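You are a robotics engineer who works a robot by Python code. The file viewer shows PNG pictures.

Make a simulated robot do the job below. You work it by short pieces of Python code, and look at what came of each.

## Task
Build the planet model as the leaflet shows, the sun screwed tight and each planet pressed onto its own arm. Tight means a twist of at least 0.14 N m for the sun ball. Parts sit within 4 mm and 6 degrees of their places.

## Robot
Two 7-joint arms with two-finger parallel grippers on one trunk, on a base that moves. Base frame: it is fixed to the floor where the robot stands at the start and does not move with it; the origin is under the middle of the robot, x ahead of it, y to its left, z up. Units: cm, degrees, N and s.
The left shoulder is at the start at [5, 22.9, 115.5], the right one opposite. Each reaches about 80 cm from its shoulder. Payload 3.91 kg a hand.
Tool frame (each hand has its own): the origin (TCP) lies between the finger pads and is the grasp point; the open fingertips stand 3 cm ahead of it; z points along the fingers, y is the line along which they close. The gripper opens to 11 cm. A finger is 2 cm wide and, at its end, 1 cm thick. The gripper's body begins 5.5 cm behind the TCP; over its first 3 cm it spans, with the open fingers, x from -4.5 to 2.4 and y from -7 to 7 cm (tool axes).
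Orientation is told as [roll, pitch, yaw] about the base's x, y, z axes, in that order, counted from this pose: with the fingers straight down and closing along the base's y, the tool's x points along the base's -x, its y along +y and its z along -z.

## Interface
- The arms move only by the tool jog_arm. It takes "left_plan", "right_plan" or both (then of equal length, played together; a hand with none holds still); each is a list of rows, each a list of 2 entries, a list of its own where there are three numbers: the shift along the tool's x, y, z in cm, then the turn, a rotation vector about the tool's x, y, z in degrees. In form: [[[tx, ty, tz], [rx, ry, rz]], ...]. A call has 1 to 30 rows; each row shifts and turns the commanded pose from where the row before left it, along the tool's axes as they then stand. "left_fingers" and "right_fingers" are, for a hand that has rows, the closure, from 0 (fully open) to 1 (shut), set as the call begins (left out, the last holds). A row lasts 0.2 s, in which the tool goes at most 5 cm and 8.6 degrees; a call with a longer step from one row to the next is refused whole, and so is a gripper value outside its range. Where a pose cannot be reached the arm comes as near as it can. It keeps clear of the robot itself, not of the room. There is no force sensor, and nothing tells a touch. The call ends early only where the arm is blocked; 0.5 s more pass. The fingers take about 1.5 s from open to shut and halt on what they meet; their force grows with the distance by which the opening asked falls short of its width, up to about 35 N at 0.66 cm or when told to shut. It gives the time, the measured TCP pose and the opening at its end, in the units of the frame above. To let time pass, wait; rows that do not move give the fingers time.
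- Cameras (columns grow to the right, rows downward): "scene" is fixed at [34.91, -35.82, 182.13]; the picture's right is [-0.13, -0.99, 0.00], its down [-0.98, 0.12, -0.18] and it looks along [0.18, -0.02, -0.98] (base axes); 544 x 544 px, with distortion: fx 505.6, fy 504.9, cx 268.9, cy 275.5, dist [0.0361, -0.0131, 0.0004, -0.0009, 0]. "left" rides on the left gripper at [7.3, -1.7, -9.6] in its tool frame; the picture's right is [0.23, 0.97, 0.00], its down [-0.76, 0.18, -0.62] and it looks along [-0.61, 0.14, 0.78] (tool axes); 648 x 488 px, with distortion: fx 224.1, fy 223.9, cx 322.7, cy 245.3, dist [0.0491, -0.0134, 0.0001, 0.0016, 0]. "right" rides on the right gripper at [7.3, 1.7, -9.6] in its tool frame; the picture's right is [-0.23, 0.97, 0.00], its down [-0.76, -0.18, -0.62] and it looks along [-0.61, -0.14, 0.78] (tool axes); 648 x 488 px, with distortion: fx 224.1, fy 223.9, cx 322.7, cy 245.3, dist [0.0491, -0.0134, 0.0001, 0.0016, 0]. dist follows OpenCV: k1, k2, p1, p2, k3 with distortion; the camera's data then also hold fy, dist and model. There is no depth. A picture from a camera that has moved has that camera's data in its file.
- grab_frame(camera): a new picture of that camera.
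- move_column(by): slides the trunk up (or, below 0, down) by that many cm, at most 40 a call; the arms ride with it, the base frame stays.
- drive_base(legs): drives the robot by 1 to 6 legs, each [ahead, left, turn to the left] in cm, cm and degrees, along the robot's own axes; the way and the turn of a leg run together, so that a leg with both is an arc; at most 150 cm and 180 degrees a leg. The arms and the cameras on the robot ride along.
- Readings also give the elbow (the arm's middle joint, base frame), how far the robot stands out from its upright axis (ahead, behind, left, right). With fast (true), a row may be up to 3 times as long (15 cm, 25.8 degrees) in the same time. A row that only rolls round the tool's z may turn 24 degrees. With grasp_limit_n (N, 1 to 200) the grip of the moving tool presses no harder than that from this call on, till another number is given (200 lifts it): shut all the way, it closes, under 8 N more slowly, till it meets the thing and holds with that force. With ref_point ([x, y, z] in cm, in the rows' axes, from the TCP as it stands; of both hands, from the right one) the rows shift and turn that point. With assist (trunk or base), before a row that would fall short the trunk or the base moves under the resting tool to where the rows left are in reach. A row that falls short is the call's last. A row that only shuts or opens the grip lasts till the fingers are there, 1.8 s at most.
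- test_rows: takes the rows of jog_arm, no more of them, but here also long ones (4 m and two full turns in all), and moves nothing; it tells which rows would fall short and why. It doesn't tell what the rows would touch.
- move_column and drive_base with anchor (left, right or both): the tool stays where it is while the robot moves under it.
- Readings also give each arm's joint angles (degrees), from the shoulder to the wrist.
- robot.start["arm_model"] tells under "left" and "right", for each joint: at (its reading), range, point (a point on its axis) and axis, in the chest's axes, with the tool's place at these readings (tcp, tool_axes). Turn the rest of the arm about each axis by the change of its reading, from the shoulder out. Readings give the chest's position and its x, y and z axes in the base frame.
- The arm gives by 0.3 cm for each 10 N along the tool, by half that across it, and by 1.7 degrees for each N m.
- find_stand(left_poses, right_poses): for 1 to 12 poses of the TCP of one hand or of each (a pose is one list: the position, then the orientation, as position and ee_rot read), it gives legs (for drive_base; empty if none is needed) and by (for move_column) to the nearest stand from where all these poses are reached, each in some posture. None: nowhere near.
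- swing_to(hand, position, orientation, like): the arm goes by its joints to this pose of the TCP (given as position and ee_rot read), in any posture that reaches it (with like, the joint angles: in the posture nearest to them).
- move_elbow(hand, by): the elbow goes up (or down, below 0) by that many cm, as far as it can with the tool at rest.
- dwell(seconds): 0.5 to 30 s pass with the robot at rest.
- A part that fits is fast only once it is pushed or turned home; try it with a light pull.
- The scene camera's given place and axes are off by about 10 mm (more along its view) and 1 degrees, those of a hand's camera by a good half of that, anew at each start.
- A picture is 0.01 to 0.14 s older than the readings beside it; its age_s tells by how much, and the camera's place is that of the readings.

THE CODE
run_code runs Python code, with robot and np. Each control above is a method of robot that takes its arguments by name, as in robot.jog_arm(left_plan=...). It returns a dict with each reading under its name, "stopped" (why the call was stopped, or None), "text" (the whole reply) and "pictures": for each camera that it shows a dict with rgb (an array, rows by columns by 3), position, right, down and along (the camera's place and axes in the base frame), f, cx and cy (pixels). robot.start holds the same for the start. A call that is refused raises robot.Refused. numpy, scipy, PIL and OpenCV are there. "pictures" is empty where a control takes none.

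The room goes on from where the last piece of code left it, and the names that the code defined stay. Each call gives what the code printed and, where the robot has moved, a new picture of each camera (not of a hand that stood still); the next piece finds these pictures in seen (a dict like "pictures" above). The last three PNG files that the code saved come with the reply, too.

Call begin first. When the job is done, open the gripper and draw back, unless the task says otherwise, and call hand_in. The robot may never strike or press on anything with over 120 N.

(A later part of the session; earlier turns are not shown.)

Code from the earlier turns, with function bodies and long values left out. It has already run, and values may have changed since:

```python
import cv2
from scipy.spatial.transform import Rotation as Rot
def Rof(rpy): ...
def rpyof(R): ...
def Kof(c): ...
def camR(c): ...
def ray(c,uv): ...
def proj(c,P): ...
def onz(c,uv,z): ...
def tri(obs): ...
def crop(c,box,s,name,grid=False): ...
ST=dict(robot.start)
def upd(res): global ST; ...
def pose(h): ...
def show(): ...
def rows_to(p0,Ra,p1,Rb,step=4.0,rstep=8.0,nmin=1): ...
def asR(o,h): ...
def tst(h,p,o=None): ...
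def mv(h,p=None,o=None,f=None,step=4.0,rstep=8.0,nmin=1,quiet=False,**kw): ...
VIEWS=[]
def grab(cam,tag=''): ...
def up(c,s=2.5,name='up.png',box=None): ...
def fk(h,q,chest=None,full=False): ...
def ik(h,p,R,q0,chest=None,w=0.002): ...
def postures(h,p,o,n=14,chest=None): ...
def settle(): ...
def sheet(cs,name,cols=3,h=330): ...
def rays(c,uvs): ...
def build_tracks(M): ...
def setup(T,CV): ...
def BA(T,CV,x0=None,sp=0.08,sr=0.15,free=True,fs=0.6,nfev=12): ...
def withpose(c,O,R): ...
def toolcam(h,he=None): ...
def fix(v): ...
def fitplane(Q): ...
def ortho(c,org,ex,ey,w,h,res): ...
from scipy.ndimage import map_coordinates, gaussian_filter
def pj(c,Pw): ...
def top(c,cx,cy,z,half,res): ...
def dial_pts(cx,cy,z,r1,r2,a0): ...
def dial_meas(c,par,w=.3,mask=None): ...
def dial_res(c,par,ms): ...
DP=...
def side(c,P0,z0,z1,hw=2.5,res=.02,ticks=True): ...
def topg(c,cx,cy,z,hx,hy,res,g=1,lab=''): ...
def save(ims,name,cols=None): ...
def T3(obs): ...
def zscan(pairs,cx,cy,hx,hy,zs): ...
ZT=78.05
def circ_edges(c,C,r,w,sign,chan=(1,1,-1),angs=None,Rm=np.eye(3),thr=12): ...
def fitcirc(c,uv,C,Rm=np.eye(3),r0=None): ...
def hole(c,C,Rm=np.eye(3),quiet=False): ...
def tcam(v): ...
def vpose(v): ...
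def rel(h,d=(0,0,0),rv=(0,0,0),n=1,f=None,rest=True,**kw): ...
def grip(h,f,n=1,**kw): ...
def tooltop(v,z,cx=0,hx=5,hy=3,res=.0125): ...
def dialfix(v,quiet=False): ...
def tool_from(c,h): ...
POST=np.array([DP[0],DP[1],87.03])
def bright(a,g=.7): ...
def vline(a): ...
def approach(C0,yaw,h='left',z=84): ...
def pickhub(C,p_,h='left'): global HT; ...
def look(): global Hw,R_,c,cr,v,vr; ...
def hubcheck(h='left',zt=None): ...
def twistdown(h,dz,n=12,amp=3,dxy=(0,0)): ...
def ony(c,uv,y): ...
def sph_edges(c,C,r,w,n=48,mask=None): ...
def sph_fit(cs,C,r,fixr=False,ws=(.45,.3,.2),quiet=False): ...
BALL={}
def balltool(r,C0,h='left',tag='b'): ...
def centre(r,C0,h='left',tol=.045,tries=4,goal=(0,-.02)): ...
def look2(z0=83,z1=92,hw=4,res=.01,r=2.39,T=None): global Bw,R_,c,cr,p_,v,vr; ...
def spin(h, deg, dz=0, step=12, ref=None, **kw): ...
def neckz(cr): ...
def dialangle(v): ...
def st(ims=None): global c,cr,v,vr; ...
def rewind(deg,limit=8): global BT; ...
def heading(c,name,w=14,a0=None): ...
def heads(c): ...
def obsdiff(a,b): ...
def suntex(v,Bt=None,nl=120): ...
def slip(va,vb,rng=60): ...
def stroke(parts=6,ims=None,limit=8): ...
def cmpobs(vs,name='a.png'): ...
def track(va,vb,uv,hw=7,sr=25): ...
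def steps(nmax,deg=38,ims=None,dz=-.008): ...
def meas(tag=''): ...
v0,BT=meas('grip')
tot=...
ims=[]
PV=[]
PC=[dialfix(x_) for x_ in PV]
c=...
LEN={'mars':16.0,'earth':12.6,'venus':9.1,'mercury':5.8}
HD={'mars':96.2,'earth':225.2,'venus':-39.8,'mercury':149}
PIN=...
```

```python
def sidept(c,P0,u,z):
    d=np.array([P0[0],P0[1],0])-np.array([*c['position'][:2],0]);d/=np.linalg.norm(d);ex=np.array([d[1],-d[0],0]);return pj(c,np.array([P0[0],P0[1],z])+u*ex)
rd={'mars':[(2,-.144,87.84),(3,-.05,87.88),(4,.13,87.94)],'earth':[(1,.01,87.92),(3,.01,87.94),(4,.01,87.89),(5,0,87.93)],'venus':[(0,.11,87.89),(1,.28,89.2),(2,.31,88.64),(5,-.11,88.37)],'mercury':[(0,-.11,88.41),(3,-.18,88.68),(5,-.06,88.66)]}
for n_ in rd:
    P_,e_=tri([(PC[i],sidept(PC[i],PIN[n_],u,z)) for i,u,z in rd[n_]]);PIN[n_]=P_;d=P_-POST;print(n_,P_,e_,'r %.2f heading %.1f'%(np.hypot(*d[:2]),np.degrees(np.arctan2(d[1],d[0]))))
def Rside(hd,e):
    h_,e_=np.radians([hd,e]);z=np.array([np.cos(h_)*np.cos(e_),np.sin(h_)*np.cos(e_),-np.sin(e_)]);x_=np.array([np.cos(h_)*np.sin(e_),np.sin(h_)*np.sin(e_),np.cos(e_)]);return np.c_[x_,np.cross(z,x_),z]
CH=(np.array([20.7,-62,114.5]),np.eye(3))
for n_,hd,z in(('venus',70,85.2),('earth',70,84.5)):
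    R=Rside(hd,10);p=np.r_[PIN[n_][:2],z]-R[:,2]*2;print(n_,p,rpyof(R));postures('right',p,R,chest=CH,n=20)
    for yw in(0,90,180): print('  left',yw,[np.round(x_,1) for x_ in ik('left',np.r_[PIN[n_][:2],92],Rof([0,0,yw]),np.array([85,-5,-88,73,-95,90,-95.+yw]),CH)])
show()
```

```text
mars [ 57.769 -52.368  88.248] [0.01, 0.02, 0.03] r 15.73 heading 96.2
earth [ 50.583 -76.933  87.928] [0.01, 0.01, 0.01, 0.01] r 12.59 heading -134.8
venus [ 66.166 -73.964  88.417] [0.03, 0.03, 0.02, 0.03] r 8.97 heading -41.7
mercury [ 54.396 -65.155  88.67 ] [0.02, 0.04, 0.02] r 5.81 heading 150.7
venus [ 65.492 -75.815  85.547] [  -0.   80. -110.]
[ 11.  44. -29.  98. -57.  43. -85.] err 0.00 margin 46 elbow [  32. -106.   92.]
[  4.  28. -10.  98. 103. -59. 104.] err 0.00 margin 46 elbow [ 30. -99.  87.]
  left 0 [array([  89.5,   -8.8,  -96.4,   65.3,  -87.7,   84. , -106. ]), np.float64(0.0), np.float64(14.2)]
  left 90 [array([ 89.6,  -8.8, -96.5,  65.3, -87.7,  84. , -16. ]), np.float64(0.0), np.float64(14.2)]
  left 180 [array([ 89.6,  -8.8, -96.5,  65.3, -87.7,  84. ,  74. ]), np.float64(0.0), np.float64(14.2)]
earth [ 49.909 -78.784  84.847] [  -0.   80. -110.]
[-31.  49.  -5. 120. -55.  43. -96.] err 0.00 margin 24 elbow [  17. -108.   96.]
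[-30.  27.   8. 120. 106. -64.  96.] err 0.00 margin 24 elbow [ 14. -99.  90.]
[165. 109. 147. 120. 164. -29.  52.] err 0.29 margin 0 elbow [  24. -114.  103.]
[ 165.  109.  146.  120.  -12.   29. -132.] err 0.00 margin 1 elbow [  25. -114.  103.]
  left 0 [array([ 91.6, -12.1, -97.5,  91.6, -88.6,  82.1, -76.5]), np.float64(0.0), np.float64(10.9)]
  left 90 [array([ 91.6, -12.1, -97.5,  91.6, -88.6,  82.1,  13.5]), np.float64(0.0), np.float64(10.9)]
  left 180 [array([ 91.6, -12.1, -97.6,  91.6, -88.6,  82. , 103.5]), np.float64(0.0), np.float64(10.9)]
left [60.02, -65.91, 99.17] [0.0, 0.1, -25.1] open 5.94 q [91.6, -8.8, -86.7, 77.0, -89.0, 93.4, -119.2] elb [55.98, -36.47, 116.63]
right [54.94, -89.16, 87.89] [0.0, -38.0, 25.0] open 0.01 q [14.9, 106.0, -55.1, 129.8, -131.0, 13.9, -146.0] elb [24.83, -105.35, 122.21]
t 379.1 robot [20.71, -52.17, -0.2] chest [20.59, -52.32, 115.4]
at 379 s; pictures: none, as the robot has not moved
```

```python
c1=fix(VIEWS[1]);c4=fix(VIEWS[4]);c13=fix(VIEWS[13])
print('table corner',onz(c1,(108,90),ZT),onz(c13,(58,37),ZT))
print('floor line',onz(c1,(80,231),0),onz(c1,(5,268),0),onz(c13,(70,235),0),onz(c13,(5,268),0))
print(onz(c4,(5,212),0),onz(c4,(60,186),0),onz(c4,(150,178),0))
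save([bright(cv2.resize(x_['rgb'],None,fx=1.4,fy=1.4),.6) for x_ in(VIEWS[4],VIEWS[10])],'a.png')
```

```text
table corner [  37.445 -111.783   78.05 ] [  37.518 -111.813   78.05 ]
floor line [  88.483 -248.734    0.   ] [ 103.229 -328.673    0.   ] [  89.146 -246.603    0.   ] [ 101.361 -309.923    0.   ]
[  98.94  -294.622    0.   ] [  91.719 -242.064    0.   ] [  98.891 -188.507    0.   ]
at 379 s; pictures: a.png
```

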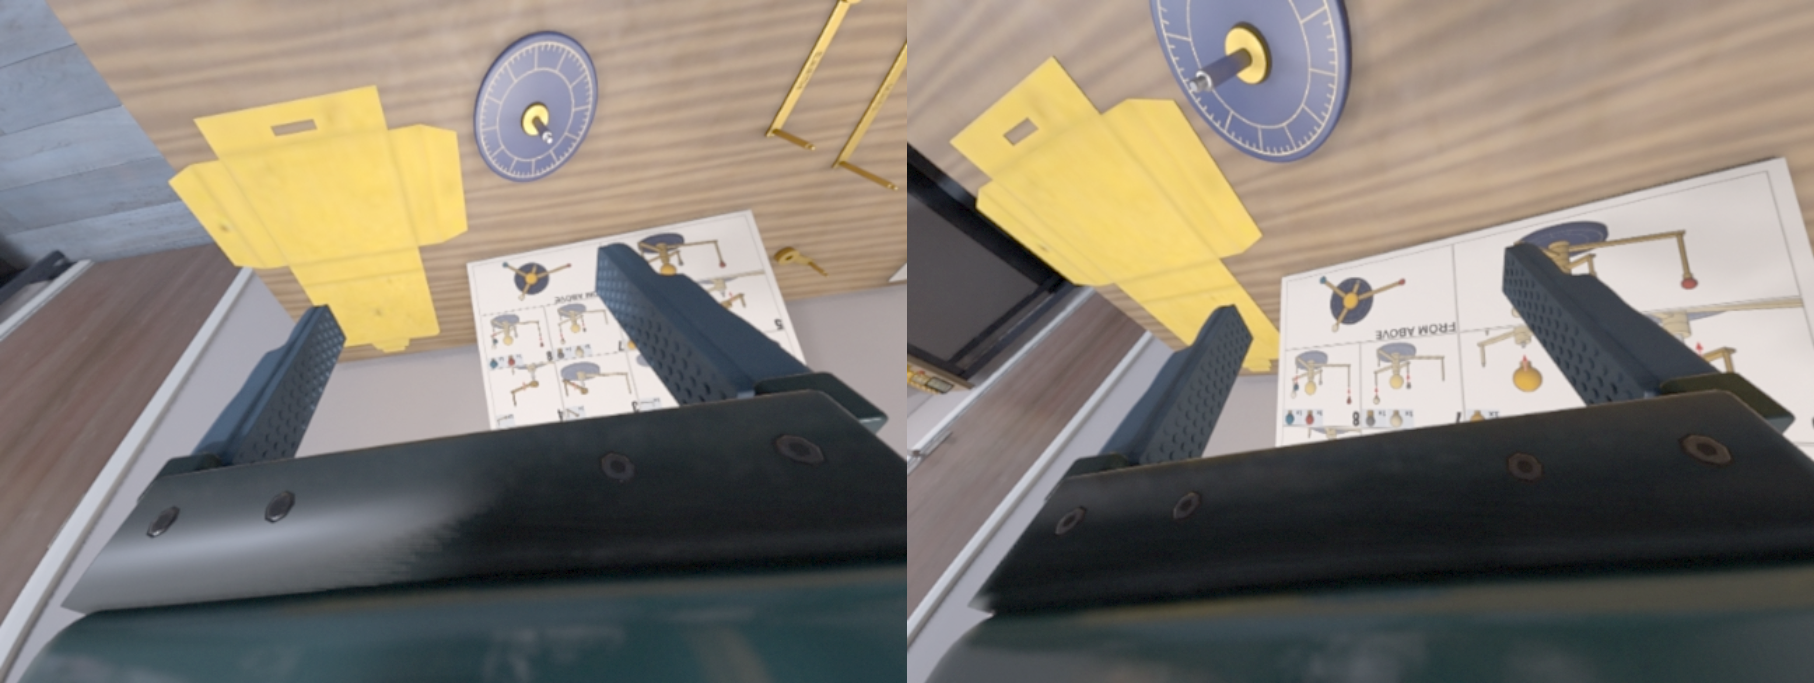

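```python
mv('left',[60,-30,102],[0,0,30]);mv('right',[58,-90,100],[0,-30,25],step=2)
upd(robot.drive_base(legs=[[0,-10,0]]));show()
Rv=Rside(70,10);pv=np.array([61,-92,103.])
q,e_,m_=ik('right',pv,Rv,np.array([11,44,-29,98,-57,43,-85.]));print(q,e_,m_)
q0=np.array(ST['right_joint angles'])
for t in np.linspace(0,1,9):
    a_,B_,pts=fk('right',q0+(q-q0)*t,full=True);print(np.round(a_),'elbow',np.round(pts[3]),'wrist',np.round(pts[5]),'z',np.round(B_[:,2],1))
```

```text
left at [ 60.28 -29.98 101.89] [-0.1, -0.2, 29.8] err [ 0.28  0.02 -0.11] rot err 0.3 open 5.94
right at [ 58.1  -89.77  99.97] [-0.2, -30.3, 25.2] err [ 0.1   0.23 -0.03] rot err 0.36 open 0.01
left [60.14, -40.05, 102.12] [0.1, -0.3, 29.8] open 5.94 q [91.4, 56.3, -81.1, 117.8, -84.8, 98.5, -88.1] elb [44.5, -15.12, 116.45]
right [57.99, -99.89, 99.98] [-0.1, -30.3, 25.2] open 0.01 q [-9.3, 146.8, -28.8, 128.2, -161.9, -12.8, -82.3] elb [31.27, -102.8, 140.33]
t 385.2 robot [20.51, -62.09, -0.0] chest [20.56, -62.45, 115.56]
[ -8.97   62.531  13.124 108.268 -42.425  62.948 -72.299] 0.0017921052451300835 35.731877370509494
[  58. -100.  100.] elbow [  31. -103.  140.] wrist [  49. -104.  116.] z [ 0.5  0.2 -0.9]
[  63. -100.  100.] elbow [  31. -107.  137.] wrist [  51. -104.  115.] z [ 0.6  0.2 -0.8]
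[  66. -100.  100.] elbow [  30. -111.  133.] wrist [  52. -104.  114.] z [ 0.7  0.2 -0.7]
[  67. -101.  100.] elbow [  29. -114.  128.] wrist [  53. -104.  113.] z [ 0.7  0.2 -0.7]
[  67. -101.   98.] elbow [  29. -115.  123.] wrist [  54. -104.  112.] z [ 0.7  0.2 -0.7]
[ 66. -99.  97.] elbow [  28. -116.  117.] wrist [  55. -105.  111.] z [ 0.6  0.3 -0.7]
[ 65. -96.  97.] elbow [  27. -116.  112.] wrist [  55. -106.  110.] z [ 0.5  0.5 -0.7]
[ 63. -93.  99.] elbow [  26. -115.  107.] wrist [  55. -108.  108.] z [ 0.4  0.8 -0.5]
[ 61. -92. 103.] elbow [  25. -113.  102.] wrist [  55. -110.  106.] z [ 0.3  0.9 -0.2]
at 385 s; pictures: scene, right, left
```

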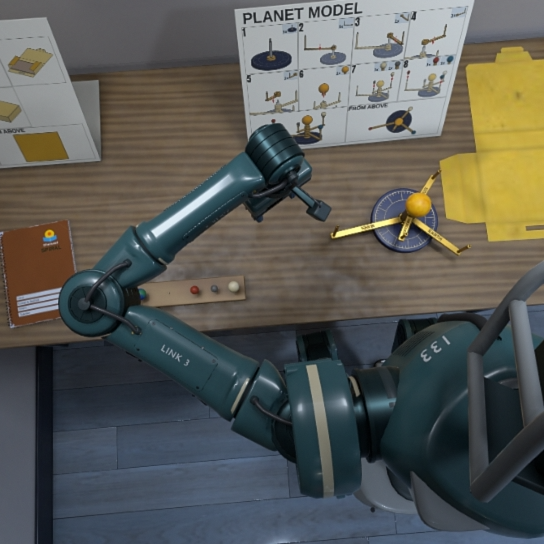

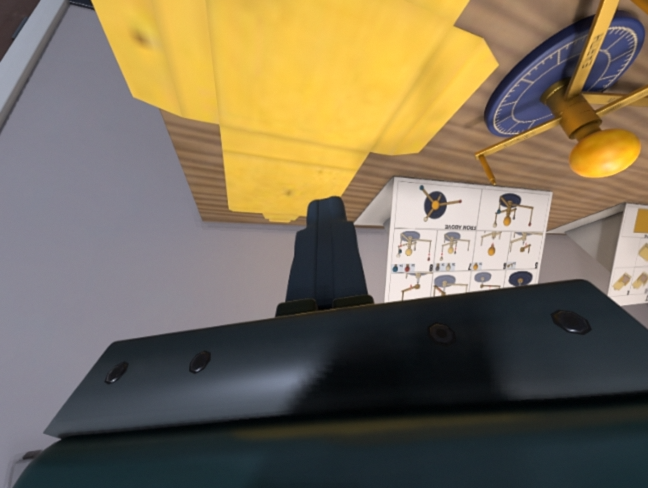

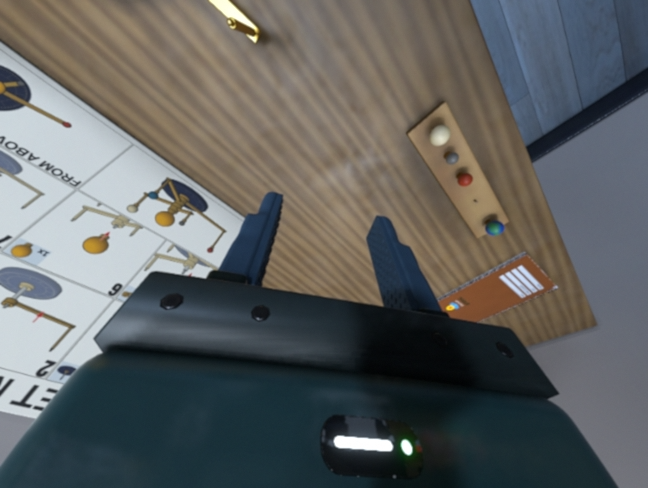

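```python
upd(robot.swing_to(hand='right',position=[float(x_) for x_ in pv],orientation=[float(x_) for x_ in rpyof(Rv)],like=[float(x_) for x_ in q]));show()
G=np.r_[PIN['venus'][:2],85.3];pg=G-Rv[:,2]*2.0
t=tst('right',pg-Rv[:,2]*7,Rv);print(t);assert 'every' in t
mv('right',pg-Rv[:,2]*7,Rv,f=0.78,step=2.5);settle();vr=grab('right','sup');cr=dialfix(vr);show()
save([vline(bright(side(cr,PIN['venus'],82,90,hw=3,res=.01)))],'a.png')
```

```text
left [60.13, -40.06, 102.11] [0.0, -0.2, 29.8] open 5.94 q [91.3, 56.4, -81.2, 117.9, -84.9, 98.5, -88.1] elb [44.5, -15.12, 116.45]
right [60.99, -92.07, 103.09] [1.2, 80.2, -109.1] open 0.01 q [-11.5, 66.9, 12.0, 108.2, -37.2, 59.8, -76.6] elb [24.84, -114.01, 103.65]
t 388.6 robot [20.51, -62.12, -0.0] chest [20.56, -62.46, 115.59]
every row is in reach
right at [ 63.15 -82.23  86.77] [-1.2, 80.1, -110.7] err [ 0.016  0.063 -0.093] rot err 0.53 open 2.41
dial n 40 corr [-0.101  0.109 -0.064  0.034 -0.029  0.028] res 0.08
left [60.13, -40.06, 102.11] [0.0, -0.2, 29.8] open 5.94 q [91.3, 56.4, -81.2, 117.9, -84.9, 98.5, -88.1] elb [44.5, -15.12, 116.45]
right [63.13, -82.26, 86.81] [-1.3, 80.0, -111.2] open 2.41 q [1.9, 46.9, -17.4, 98.3, -53.7, 52.4, -88.2] elb [27.79, -107.7, 94.09]
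t 391.1 robot [20.51, -62.12, -0.0] chest [20.56, -62.46, 115.58]
at 391 s; pictures: scene, right, a.png
```

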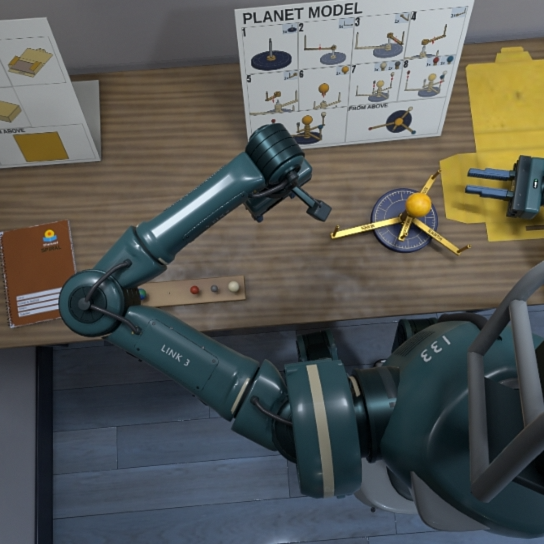

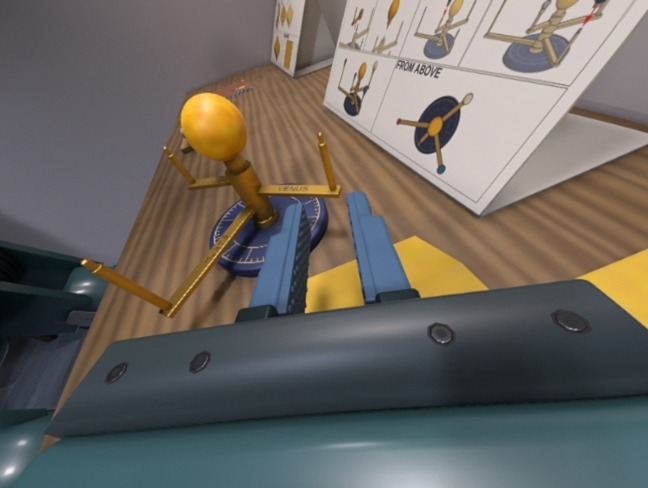

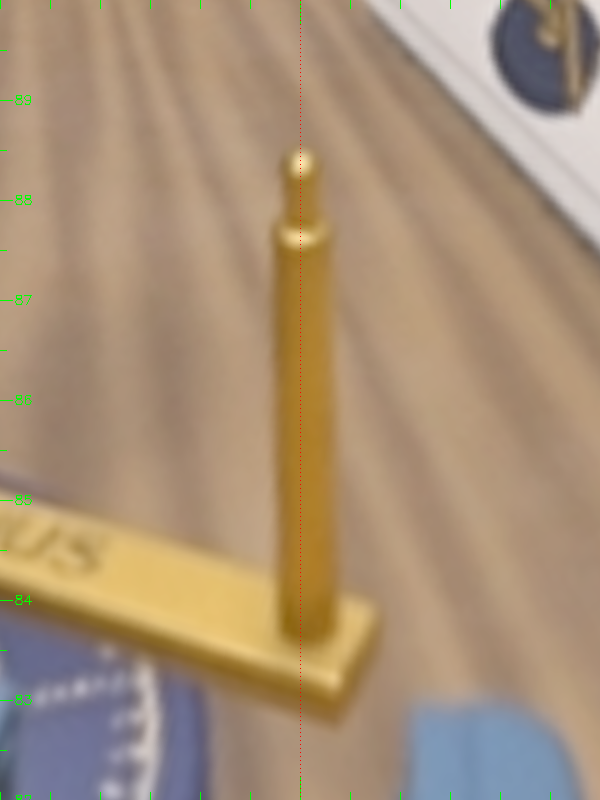

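```python
def overball(name,h='left',yaw=88,zt=2.3):
    B=BALL[name];r=B[3];op=2*r+1.6
    t=tst(h,[B[0],B[1],B[2]+zt],[0,0,yaw]);print(t);assert 'every' in t
    mv(h,[B[0],B[1],92],[0,0,yaw],f=1-op/11);settle();va=grab(h,'ball');s_=sph_fit([fix(va)],B[:3],r,fixr=True,ws=(.4,.25,.15))
    uv=pj(fix(va),s_[:3]);Pz=onz(fix(va),uv,B[2]);print('at rack height',Pz);assert np.linalg.norm(Pz[:2]-B[:2])<.35
    mv(h,[B[0],B[1],B[2]+zt+2.5],[0,0,yaw],step=2);settle();vb=grab(h,'ball');s_=sph_fit([fix(vb)],B[:3],r,fixr=True,ws=(.3,.2,.15))
    Pz=onz(fix(vb),pj(fix(vb),s_[:3]),B[2]);p_,R_=vpose(vb);print('at rack height',Pz,'tcp',p_,rpyof(R_))
    rv=Rot.from_matrix(Rof([0,0,yaw])@R_.T).as_rotvec(degrees=True)
    rel(h,Pz+[0,0,zt]-p_,rv=rv if np.linalg.norm(rv[:2])>.25 else (0,0,0),n=5)
    v_,Bt=balltool(r,[0,0,zt],h);crop(v_,(264,160,394,280),6,'a.png');return v_,Bt
v,BT=overball('venus')
```

```text
every row is in reach
left at [ 49.73 -30.64  91.93] [0.0, -0.3, 88.1] err [-0.078 -0.145 -0.07 ] rot err 0.32 open 3.86
sphere [ 49.725 -30.2    80.315   1.13 ] res 0.020 [48]
at rack height [ 49.789 -30.48   81.072]
left at [ 49.88 -30.51  85.69] [0.1, 0.3, 87.9] err [ 0.072 -0.015 -0.182] rot err 0.33 open 3.86
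sphere [ 49.728 -30.48   81.009   1.13 ] res 0.011 [45]
at rack height [ 49.736 -30.51   81.072] tcp [ 49.825 -30.493  85.78 ] [ 0.135  0.223 88.06 ]
left moved [-0.04  0.13 -2.32] -> [49.84, -30.38, 83.41] [0.1, 0.3, 87.9] open 3.86
ball in tool [ 0.112 -0.032  2.249]
at 397 s; pictures: scene, left, a.png
```

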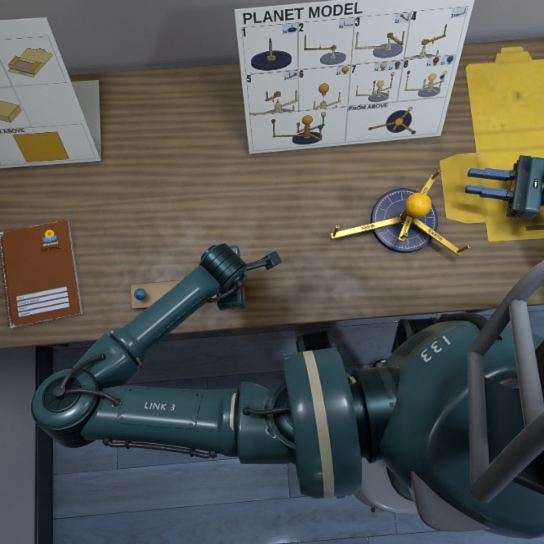

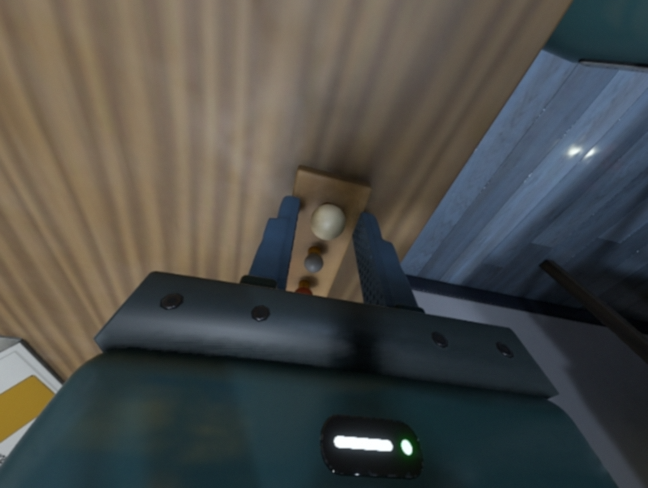

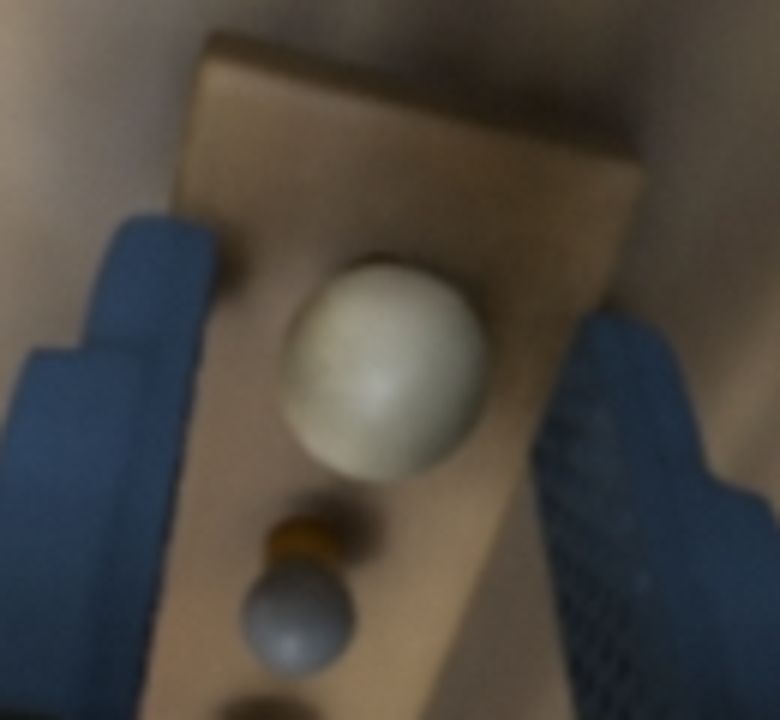

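```python
def takeball(name,h='left'):
    global BT
    r=BALL[name][3];grip(h,1.0,grasp_limit_n=28);vg,BT=balltool(r,BT,h)
    rel(h,[0,0,2.4],n=10);vl,BT=balltool(r,BT,h)
    save([bright(cv2.resize(x_['rgb'][170:270,280:380],None,fx=5,fy=5,interpolation=cv2.INTER_CUBIC)) for x_ in(vg,vl)],'b.png')
takeball('venus')
mv('left',[52,-33,99],[0,0,88],step=3)
mv('left',[62,-55,100],[0,0,160],step=3)
T=PIN['venus'];t=tst('left',[T[0],T[1],95],[0,0,160]);print(t);assert 'every' in t
mv('left',[T[0],T[1],100],[0,0,160],step=3);mv('left',[T[0],T[1],94.6],[0,0,160],step=1.5);settle()
v=grab('left','pl');c=dialfix(v);vr=grab('right','sup');cr=dialfix(vr);p_,R_=tool_from(c,'left');print('ball world',p_+R_@BT,p_+R_@BT-T);show()
save([vline(bright(side(cr,T,86,94,hw=3,res=.01))),vline(bright(side(c,T,84,94,hw=3,res=.0125)))],'a.png')
```

```text
left opening 2.17 [49.84, -30.37, 83.41] [0.1, 0.3, 87.9]
ball in tool [ 0.141 -0.059  2.209]
left moved [-0.01 -0.15  2.26] -> [49.83, -30.52, 85.67] [0.1, 0.3, 87.9] open 2.17
ball in tool [ 0.09  -0.051  2.29 ]
left at [ 52.21 -32.92  99.52] [-0.2, -0.2, 88.0] err [0.21 0.08 0.52] rot err 0.28 open 2.17
left at [ 61.76 -55.09  99.6 ] [-0.2, 0.1, 160.1] err [-0.24 -0.09 -0.4 ] rot err 0.25 open 2.17
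every row is in reach
left at [ 65.94 -73.96 100.03] [0.1, 0.0, 160.0] err [-0.226  0.004  0.03 ] rot err 0.1 open 2.17
left at [ 66.2  -74.03  94.64] [0.2, -0.1, 160.0] err [ 0.034 -0.066  0.04 ] rot err 0.22 open 2.17
dial n 56 corr [-0.099 -0.018 -0.061  0.018  0.039  0.017] res 0.06
dial n 31 corr [-0.133  0.15   0.003  0.045  0.022  0.008] res 0.09
ball world [ 66.213 -74.099  92.332] [ 0.048 -0.135  3.916]
left [66.2, -74.0, 94.63] [0.2, -0.1, 160.0] open 2.17 q [82.6, -7.9, -84.2, 65.9, -99.4, 93.0, 53.2] elb [55.77, -45.82, 112.17]
right [63.18, -82.32, 86.63] [-1.4, 80.1, -111.1] open 2.41 q [2.3, 47.2, -18.6, 97.5, -52.6, 52.0, -89.7] elb [28.24, -107.64, 94.47]
t 411.0 robot [20.51, -62.12, -0.0] chest [20.61, -62.54, 116.09]
at 411 s; pictures: scene, left, b.png, a.png
```

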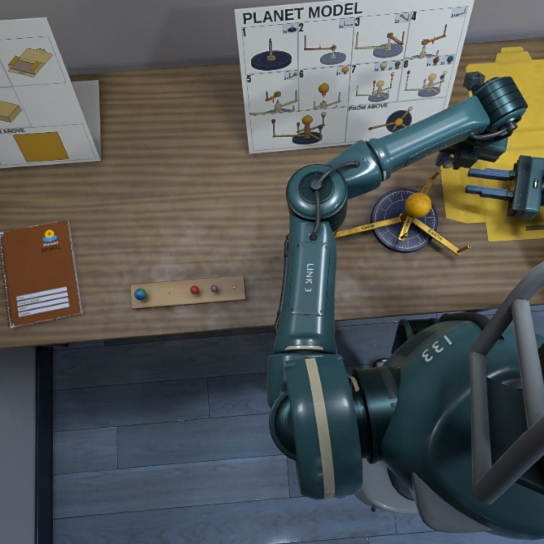

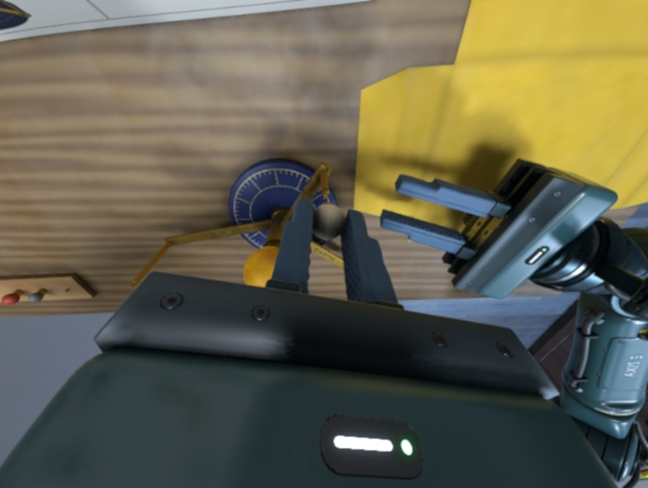

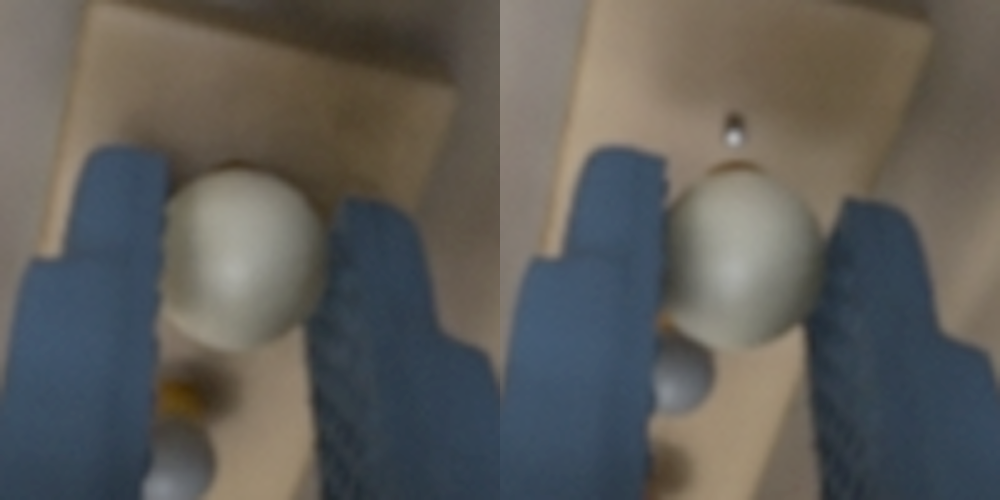

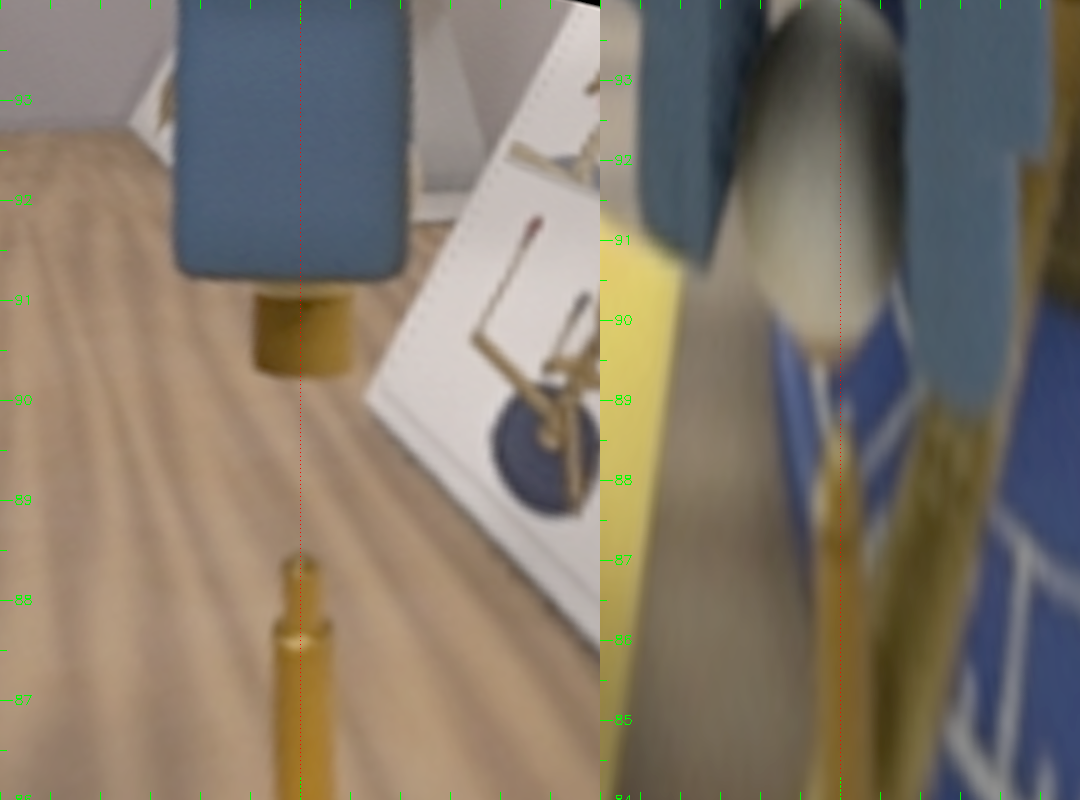

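```python
def upright_tool(vr,zt=2.0,xs=(1.6,2.0,2.4),w=1.0):
    # lateral place of the upright in the holding hand's frame, taken at depth zt
    out=[]
    tc=tcam(vr)
    for xx in xs:
        ys=np.linspace(-w,w,101);uv=pj(tc,np.c_[np.full(101,xx),ys,np.full(101,zt-xx*np.tan(np.radians(10)))]);rgb=vr['rgb'].astype(float)
        I=np.stack([map_coordinates(rgb[...,k],[uv[:,1],uv[:,0]],order=3) for k in range(3)],1);Y=(I[:,0]-I[:,2])/(I.sum(1)/3+10);d=np.gradient(Y)
        out.append((ys[d.argmax()]+ys[d.argmin()])/2)
    return np.array(out)
def toolside(vr,zt=2.0,res=.01):
    a=ortho(tcam(vr),[5.5,-2.5,zt-5.5*.176],[0,1,0],[-.985,0,.174],5,8,res).copy();a=bright(a);a[::4,int(2.5/res)]=(255,0,0);return a
pa,Ra=tool_from(cr,'right');G=np.r_[PIN['venus'][:2]+[.045,-.015],85.3];print('right actual',pa,'y axis',Ra[:,1])
d=G-Rv[:,2]*2.0-pa
rel('right',d,n=8);vr=grab('right','sup');cr=dialfix(vr);pa,Ra=tool_from(cr,'right');print('upright in tool',Ra.T@(G-pa),upright_tool(vr),'y axis',Ra[:,1]);show()
v=grab('left','pl');c=dialfix(v)
save([toolside(vr),vline(bright(side(cr,T,84,92,hw=3,res=.01)))],'a.png')
```

```text
right actual [ 63.02  -82.202  86.714] y axis [ 0.941 -0.337 -0.005]
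right moved [ 2.44  6.52 -0.99] -> [65.62, -75.8, 85.64] [-1.4, 80.0, -111.1] open 2.41
dial n 26 corr [-0.083  0.03  -0.022 -0.013  0.019 -0.003] res 0.05
upright in tool [0.063 0.065 1.964] [0.05 0.05 0.02] y axis [ 0.942 -0.336 -0.004]
left [66.2, -74.0, 94.64] [0.2, -0.1, 160.0] open 2.17 q [82.6, -7.9, -84.2, 65.9, -99.4, 93.0, 53.2] elb [55.77, -45.82, 112.17]
right [65.62, -75.8, 85.64] [-1.4, 80.0, -111.1] open 2.41 q [10.4, 39.8, -27.6, 95.1, -60.4, 46.3, -85.2] elb [31.65, -104.52, 92.4]
t 413.5 robot [20.51, -62.12, -0.0] chest [20.61, -62.54, 116.09]
dial n 54 corr [-0.1   -0.012 -0.041  0.007  0.018  0.035] res 0.05
at 413 s; pictures: scene, right, a.png
```

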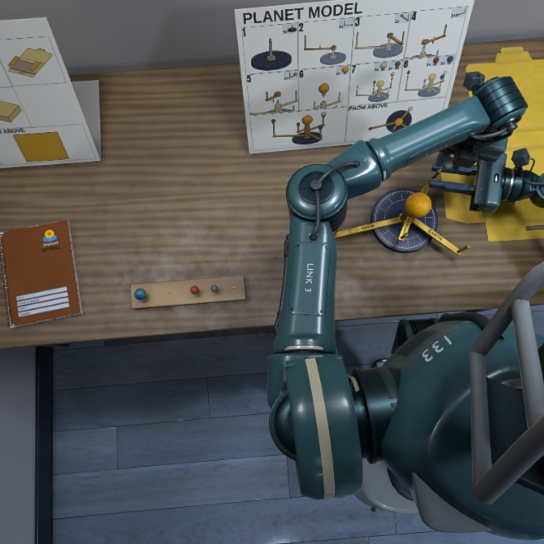

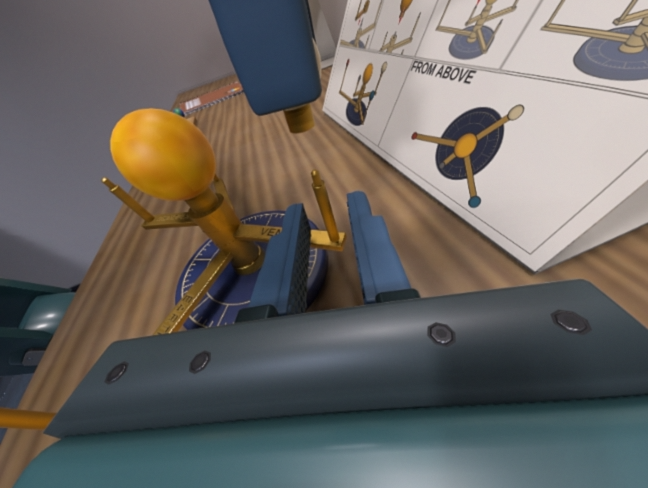

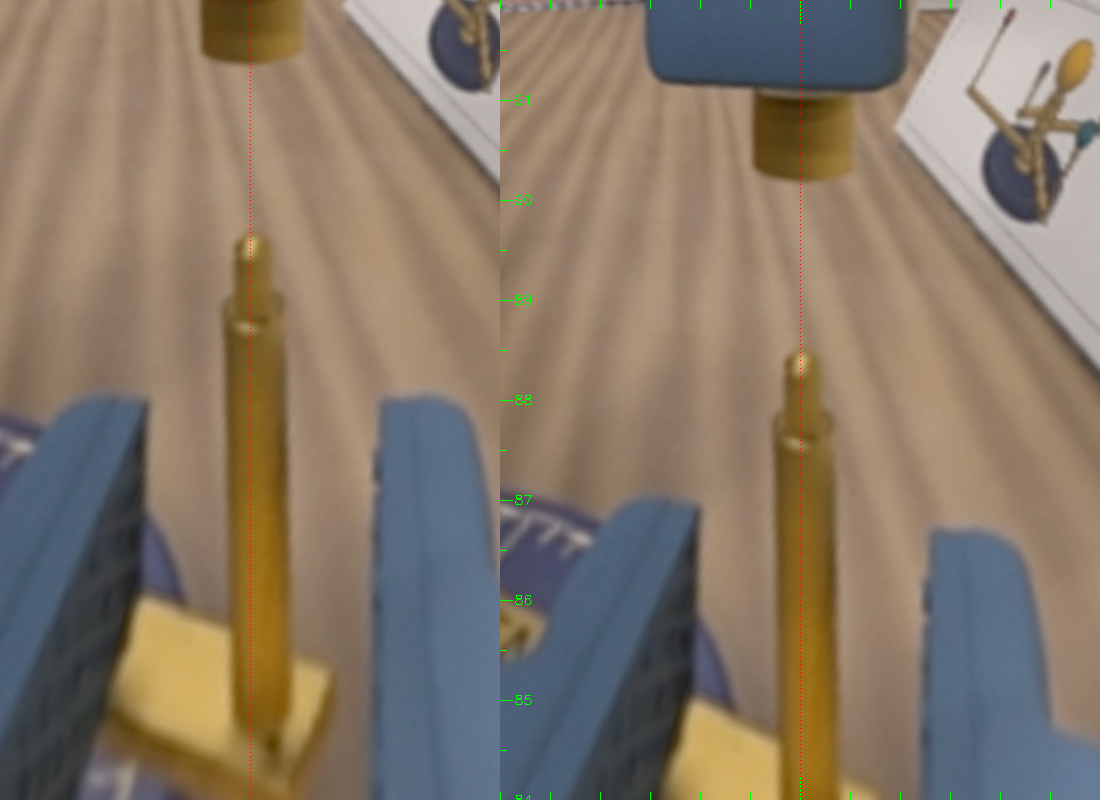

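```python
rel('right',pose('right')[1][:,1]*.09);vr=grab('right','sup');print(upright_tool(vr))
grip('right',0.9,grasp_limit_n=7);grip('right',1.0,grasp_limit_n=7);grip('right',1.0,grasp_limit_n=30)
def look3(z0=86,z1=92.5,h='left',o='right'):
    global v,c,vr,cr,p_,R_,Bw
    v=grab(h,'pl');c=dialfix(v);vr=grab(o,'sup');cr=dialfix(vr);p_,R_=tool_from(c,h);Bw=p_+R_@BT;print('ball world',Bw,'off',Bw-T,'rpy',rpyof(R_),'| holder',tool_from(cr,o)[0])
    return np.hstack([vline(bright(side(cr,T,z0,z1,hw=2,res=.008))),vline(bright(side(c,T,z0-2,z1,hw=2,res=.008*(z1-z0+2)/(z1-z0))))[:int((z1-z0)/.008)]])
def pair(z0=86,z1=92.5,h='left',o='right'):
    global v,c,vr,cr,p_,R_,Bw
    v=grab(h,'pl');c=dialfix(v);vr=grab(o,'sup');cr=dialfix(vr);p_,R_=tool_from(c,h);Bw=p_+R_@BT;print('ball world',Bw,'off',Bw-T,'rpy',rpyof(R_),'| holder',tool_from(cr,o)[0])
    return [vline(bright(side(cr,T,z0,z1,hw=2,res=.008))),vline(bright(side(c,T,z0-3,z1,hw=2,res=.012)))]
save(pair(),'a.png')
```

```text
right moved [-0.03 -0.09  0.05] -> [65.59, -75.89, 85.69] [-1.5, 80.0, -111.1] open 2.41
[-0.06 -0.06 -0.08]
right opening 1.48 [65.59, -75.89, 85.69] [-1.4, 80.0, -111.1]
right opening 0.58 [65.58, -75.87, 85.68] [-0.9, 79.9, -110.6]
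right opening 0.5 [65.58, -75.87, 85.67] [-0.7, 79.8, -110.2]
dial n 56 corr [-0.102 -0.007 -0.049  0.003  0.023  0.025] res 0.05
dial n 38 corr [-0.018  0.063 -0.056  0.012 -0.016  0.139] res 0.07
ball world [ 66.22  -74.094  92.351] off [ 0.055 -0.129  3.934] rpy [  0.137  -0.067 159.94 ] | holder [ 65.593 -75.893  85.581]
at 419 s; pictures: scene, right, a.png
```

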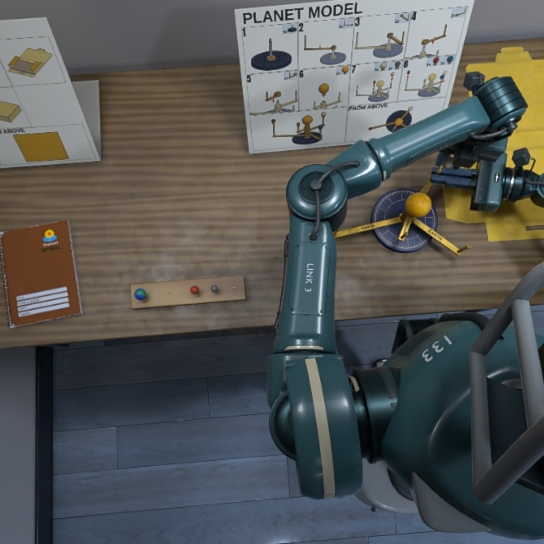

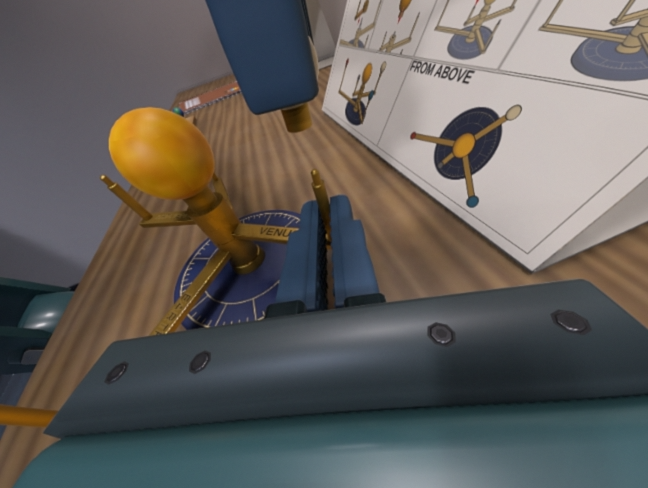

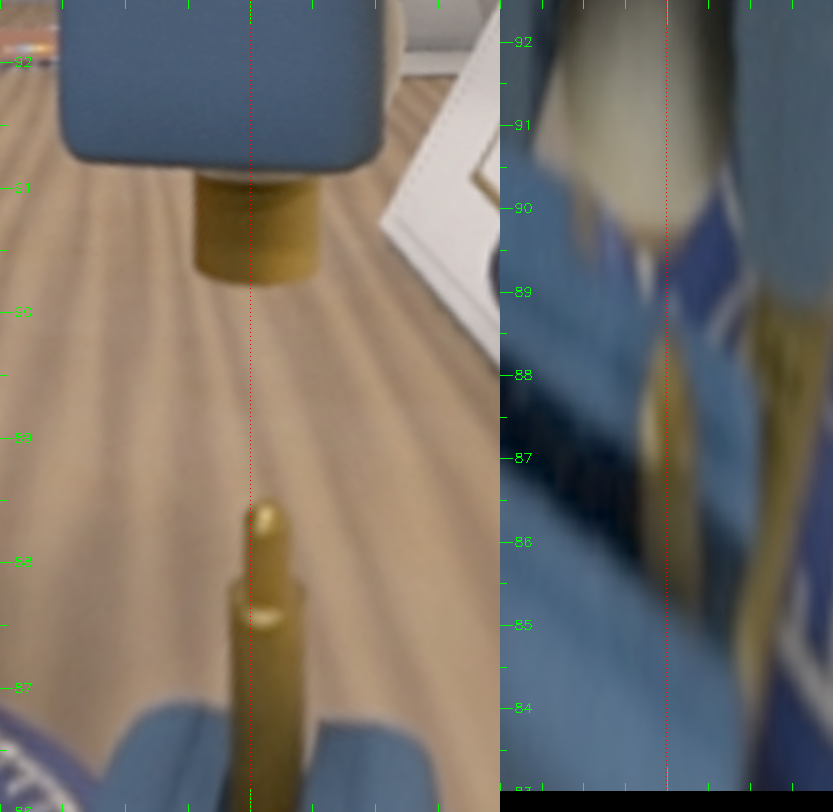

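```python
def exof(c,P0):
    d=np.array(P0[:2])-c['position'][:2];d/=np.linalg.norm(d);return np.array([d[1],-d[0]])
def two(u1,u2): return np.linalg.solve(np.array([exof(cr,T),exof(c,T)]),[u1,u2])
T=T+np.r_[two(.13,0),0];d=two(.07,.13);print(T,d)
rel('left',[d[0],d[1],-1.6],n=5);save(pair(),'a.png')
```

```text
[ 66.296 -73.976  88.417] [0.097 0.122]
left moved [ 0.13  0.22 -1.72] -> [66.33, -73.78, 92.92] [0.2, -0.1, 160.0] open 2.17
dial n 58 corr [-0.009 -0.004 -0.032 -0.005 -0.002  0.035] res 0.07
dial n 39 corr [-0.018  0.066 -0.06   0.018 -0.011  0.138] res 0.08
ball world [ 66.307 -73.904  90.705] off [0.011 0.072 2.288] rpy [  0.233  -0.201 159.956] | holder [ 65.592 -75.893  85.574]
at 421 s; pictures: scene, left, a.png
```

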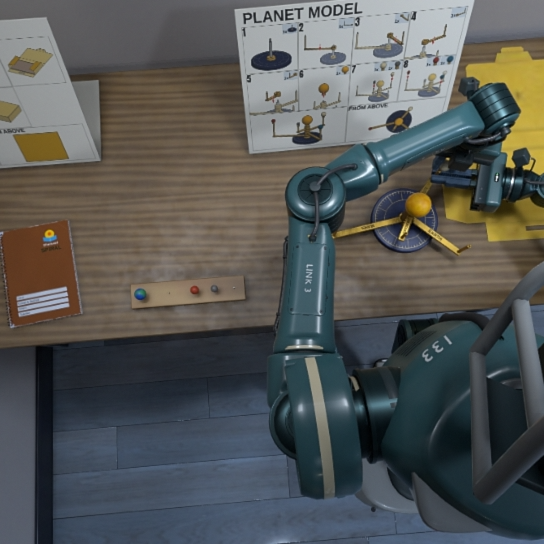

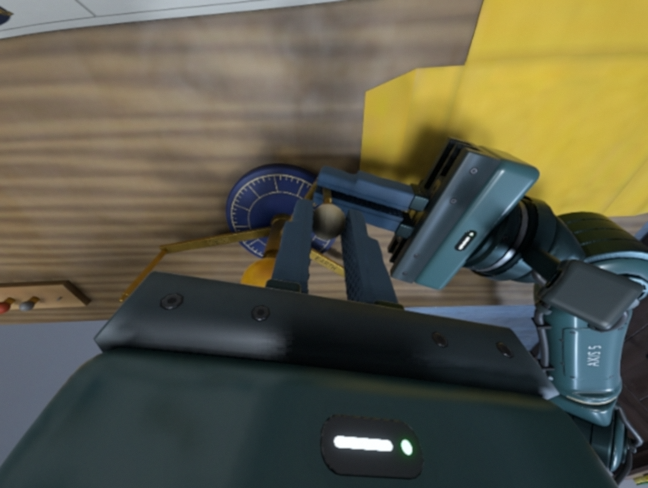

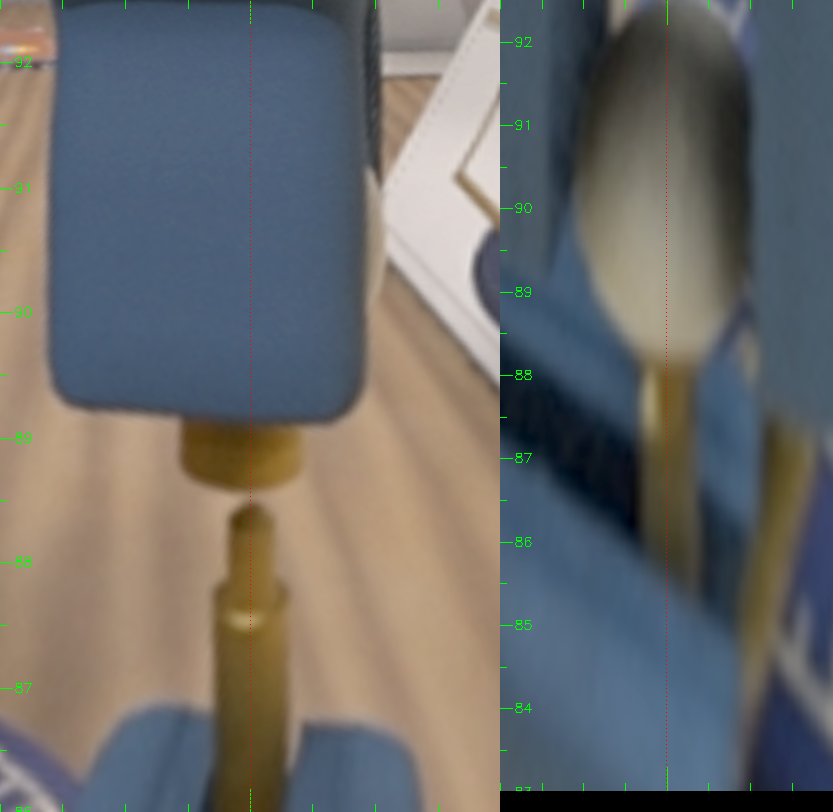

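```python
d=two(.055,-.02);rel('left',[d[0],d[1],-.2],n=1);a=pair(86.5,91)[0]
rel('left',[0,0,-.45],n=3);save([a]+pair(86.5,91),'a.png')
```

```text
left moved [-0.08 -0.23  0.02] -> [66.25, -74.01, 92.94] [0.2, -0.1, 160.0] open 2.17
dial n 57 corr [-0.04   0.061 -0.118  0.007 -0.006 -0.009] res 0.07
dial n 39 corr [-0.019  0.065 -0.061  0.022 -0.013  0.134] res 0.07
ball world [ 66.283 -73.921  90.511] off [-0.013  0.055  2.095] rpy [  0.172  -0.144 159.9  ] | holder [ 65.592 -75.894  85.575]
left moved [ 0.02  0.11 -0.66] -> [66.27, -73.9, 92.28] [0.2, -0.1, 160.0] open 2.17
dial n 62 corr [-0.089 -0.049  0.019  0.071  0.066  0.049] res 0.06
dial n 37 corr [-0.008  0.066 -0.053  0.03  -0.018  0.128] res 0.07
ball world [ 66.334 -73.939  90.026] off [0.038 0.037 1.609] rpy [  0.105  -0.119 159.943] | holder [ 65.586 -75.887  85.576]
at 423 s; pictures: scene, left, a.png
```

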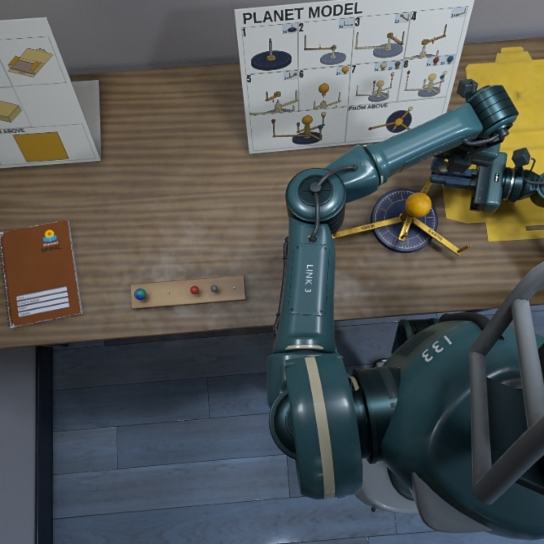

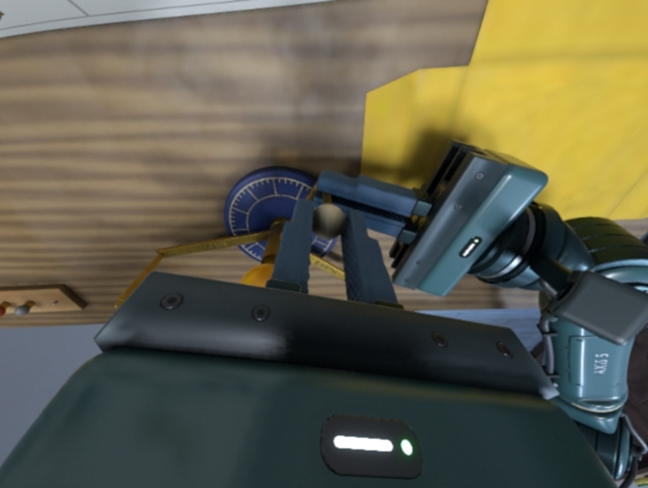

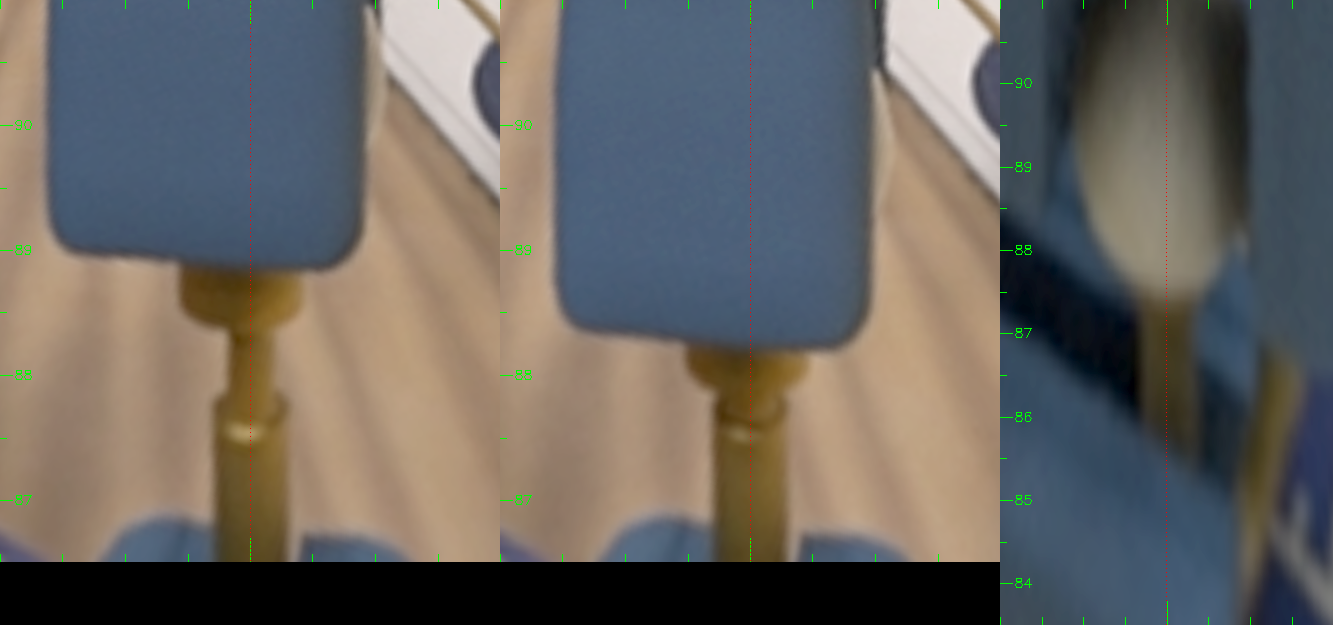

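```python
ims=[];zc=Bw[2]
for k in range(3):
    rel('left',[0,0,-.25],n=2);zc-=.25;ims.append(pair(86.5,91)[0]);print('   lag %.2f'%(Bw[2]-zc),'ball in tool',sph_fit([tcam(v)],BT,1.13,fixr=True,quiet=True,ws=(.2,.12))[:3])
save(ims,'a.png')
```

```text
left moved [ 0.14 -0.08 -0.16] -> [66.41, -73.98, 92.12] [0.1, -0.1, 159.9] open 2.17
dial n 62 corr [-0.189  0.093 -0.049  0.022  0.044  0.055] res 0.04
dial n 36 corr [ 0.03   0.054 -0.064 -0.007  0.047  0.082] res 0.07
ball world [ 66.339 -73.894  89.781] off [0.044 0.082 1.364] rpy [  0.209  -0.072 159.968] | holder [ 65.588 -75.878  85.594]
   lag 0.00 ball in tool [0.047 0.008 2.464]
left moved [-0.02  0.13 -0.19] -> [66.39, -73.85, 91.93] [0.1, 0.0, 159.9] open 2.17
dial n 61 corr [-0.135  0.019 -0.064 -0.016  0.01   0.035] res 0.06
dial n 38 corr [-0.077  0.055 -0.019 -0.     0.053  0.045] res 0.04
ball world [ 66.368 -73.89   89.579] off [0.072 0.086 1.163] rpy [  0.175  -0.104 159.99 ] | holder [ 65.593 -75.846  85.531]
   lag 0.05 ball in tool [ 0.071 -0.     2.402]
left moved [-0.02 -0.2  -0.18] -> [66.37, -74.05, 91.75] [0.1, -0.2, 160.0] open 2.17
dial n 59 corr [-0.092  0.076 -0.029  0.05   0.031  0.099] res 0.07
dial n 39 corr [ 0.019  0.032 -0.098 -0.008  0.053 -0.002] res 0.06
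ball world [ 66.388 -73.91   89.553] off [0.092 0.066 1.137] rpy [  0.115  -0.109 159.939] | holder [ 65.606 -75.859  85.464]
   lag 0.28 ball in tool [ 0.078 -0.008  2.399]
at 427 s; pictures: scene, left, a.png
```

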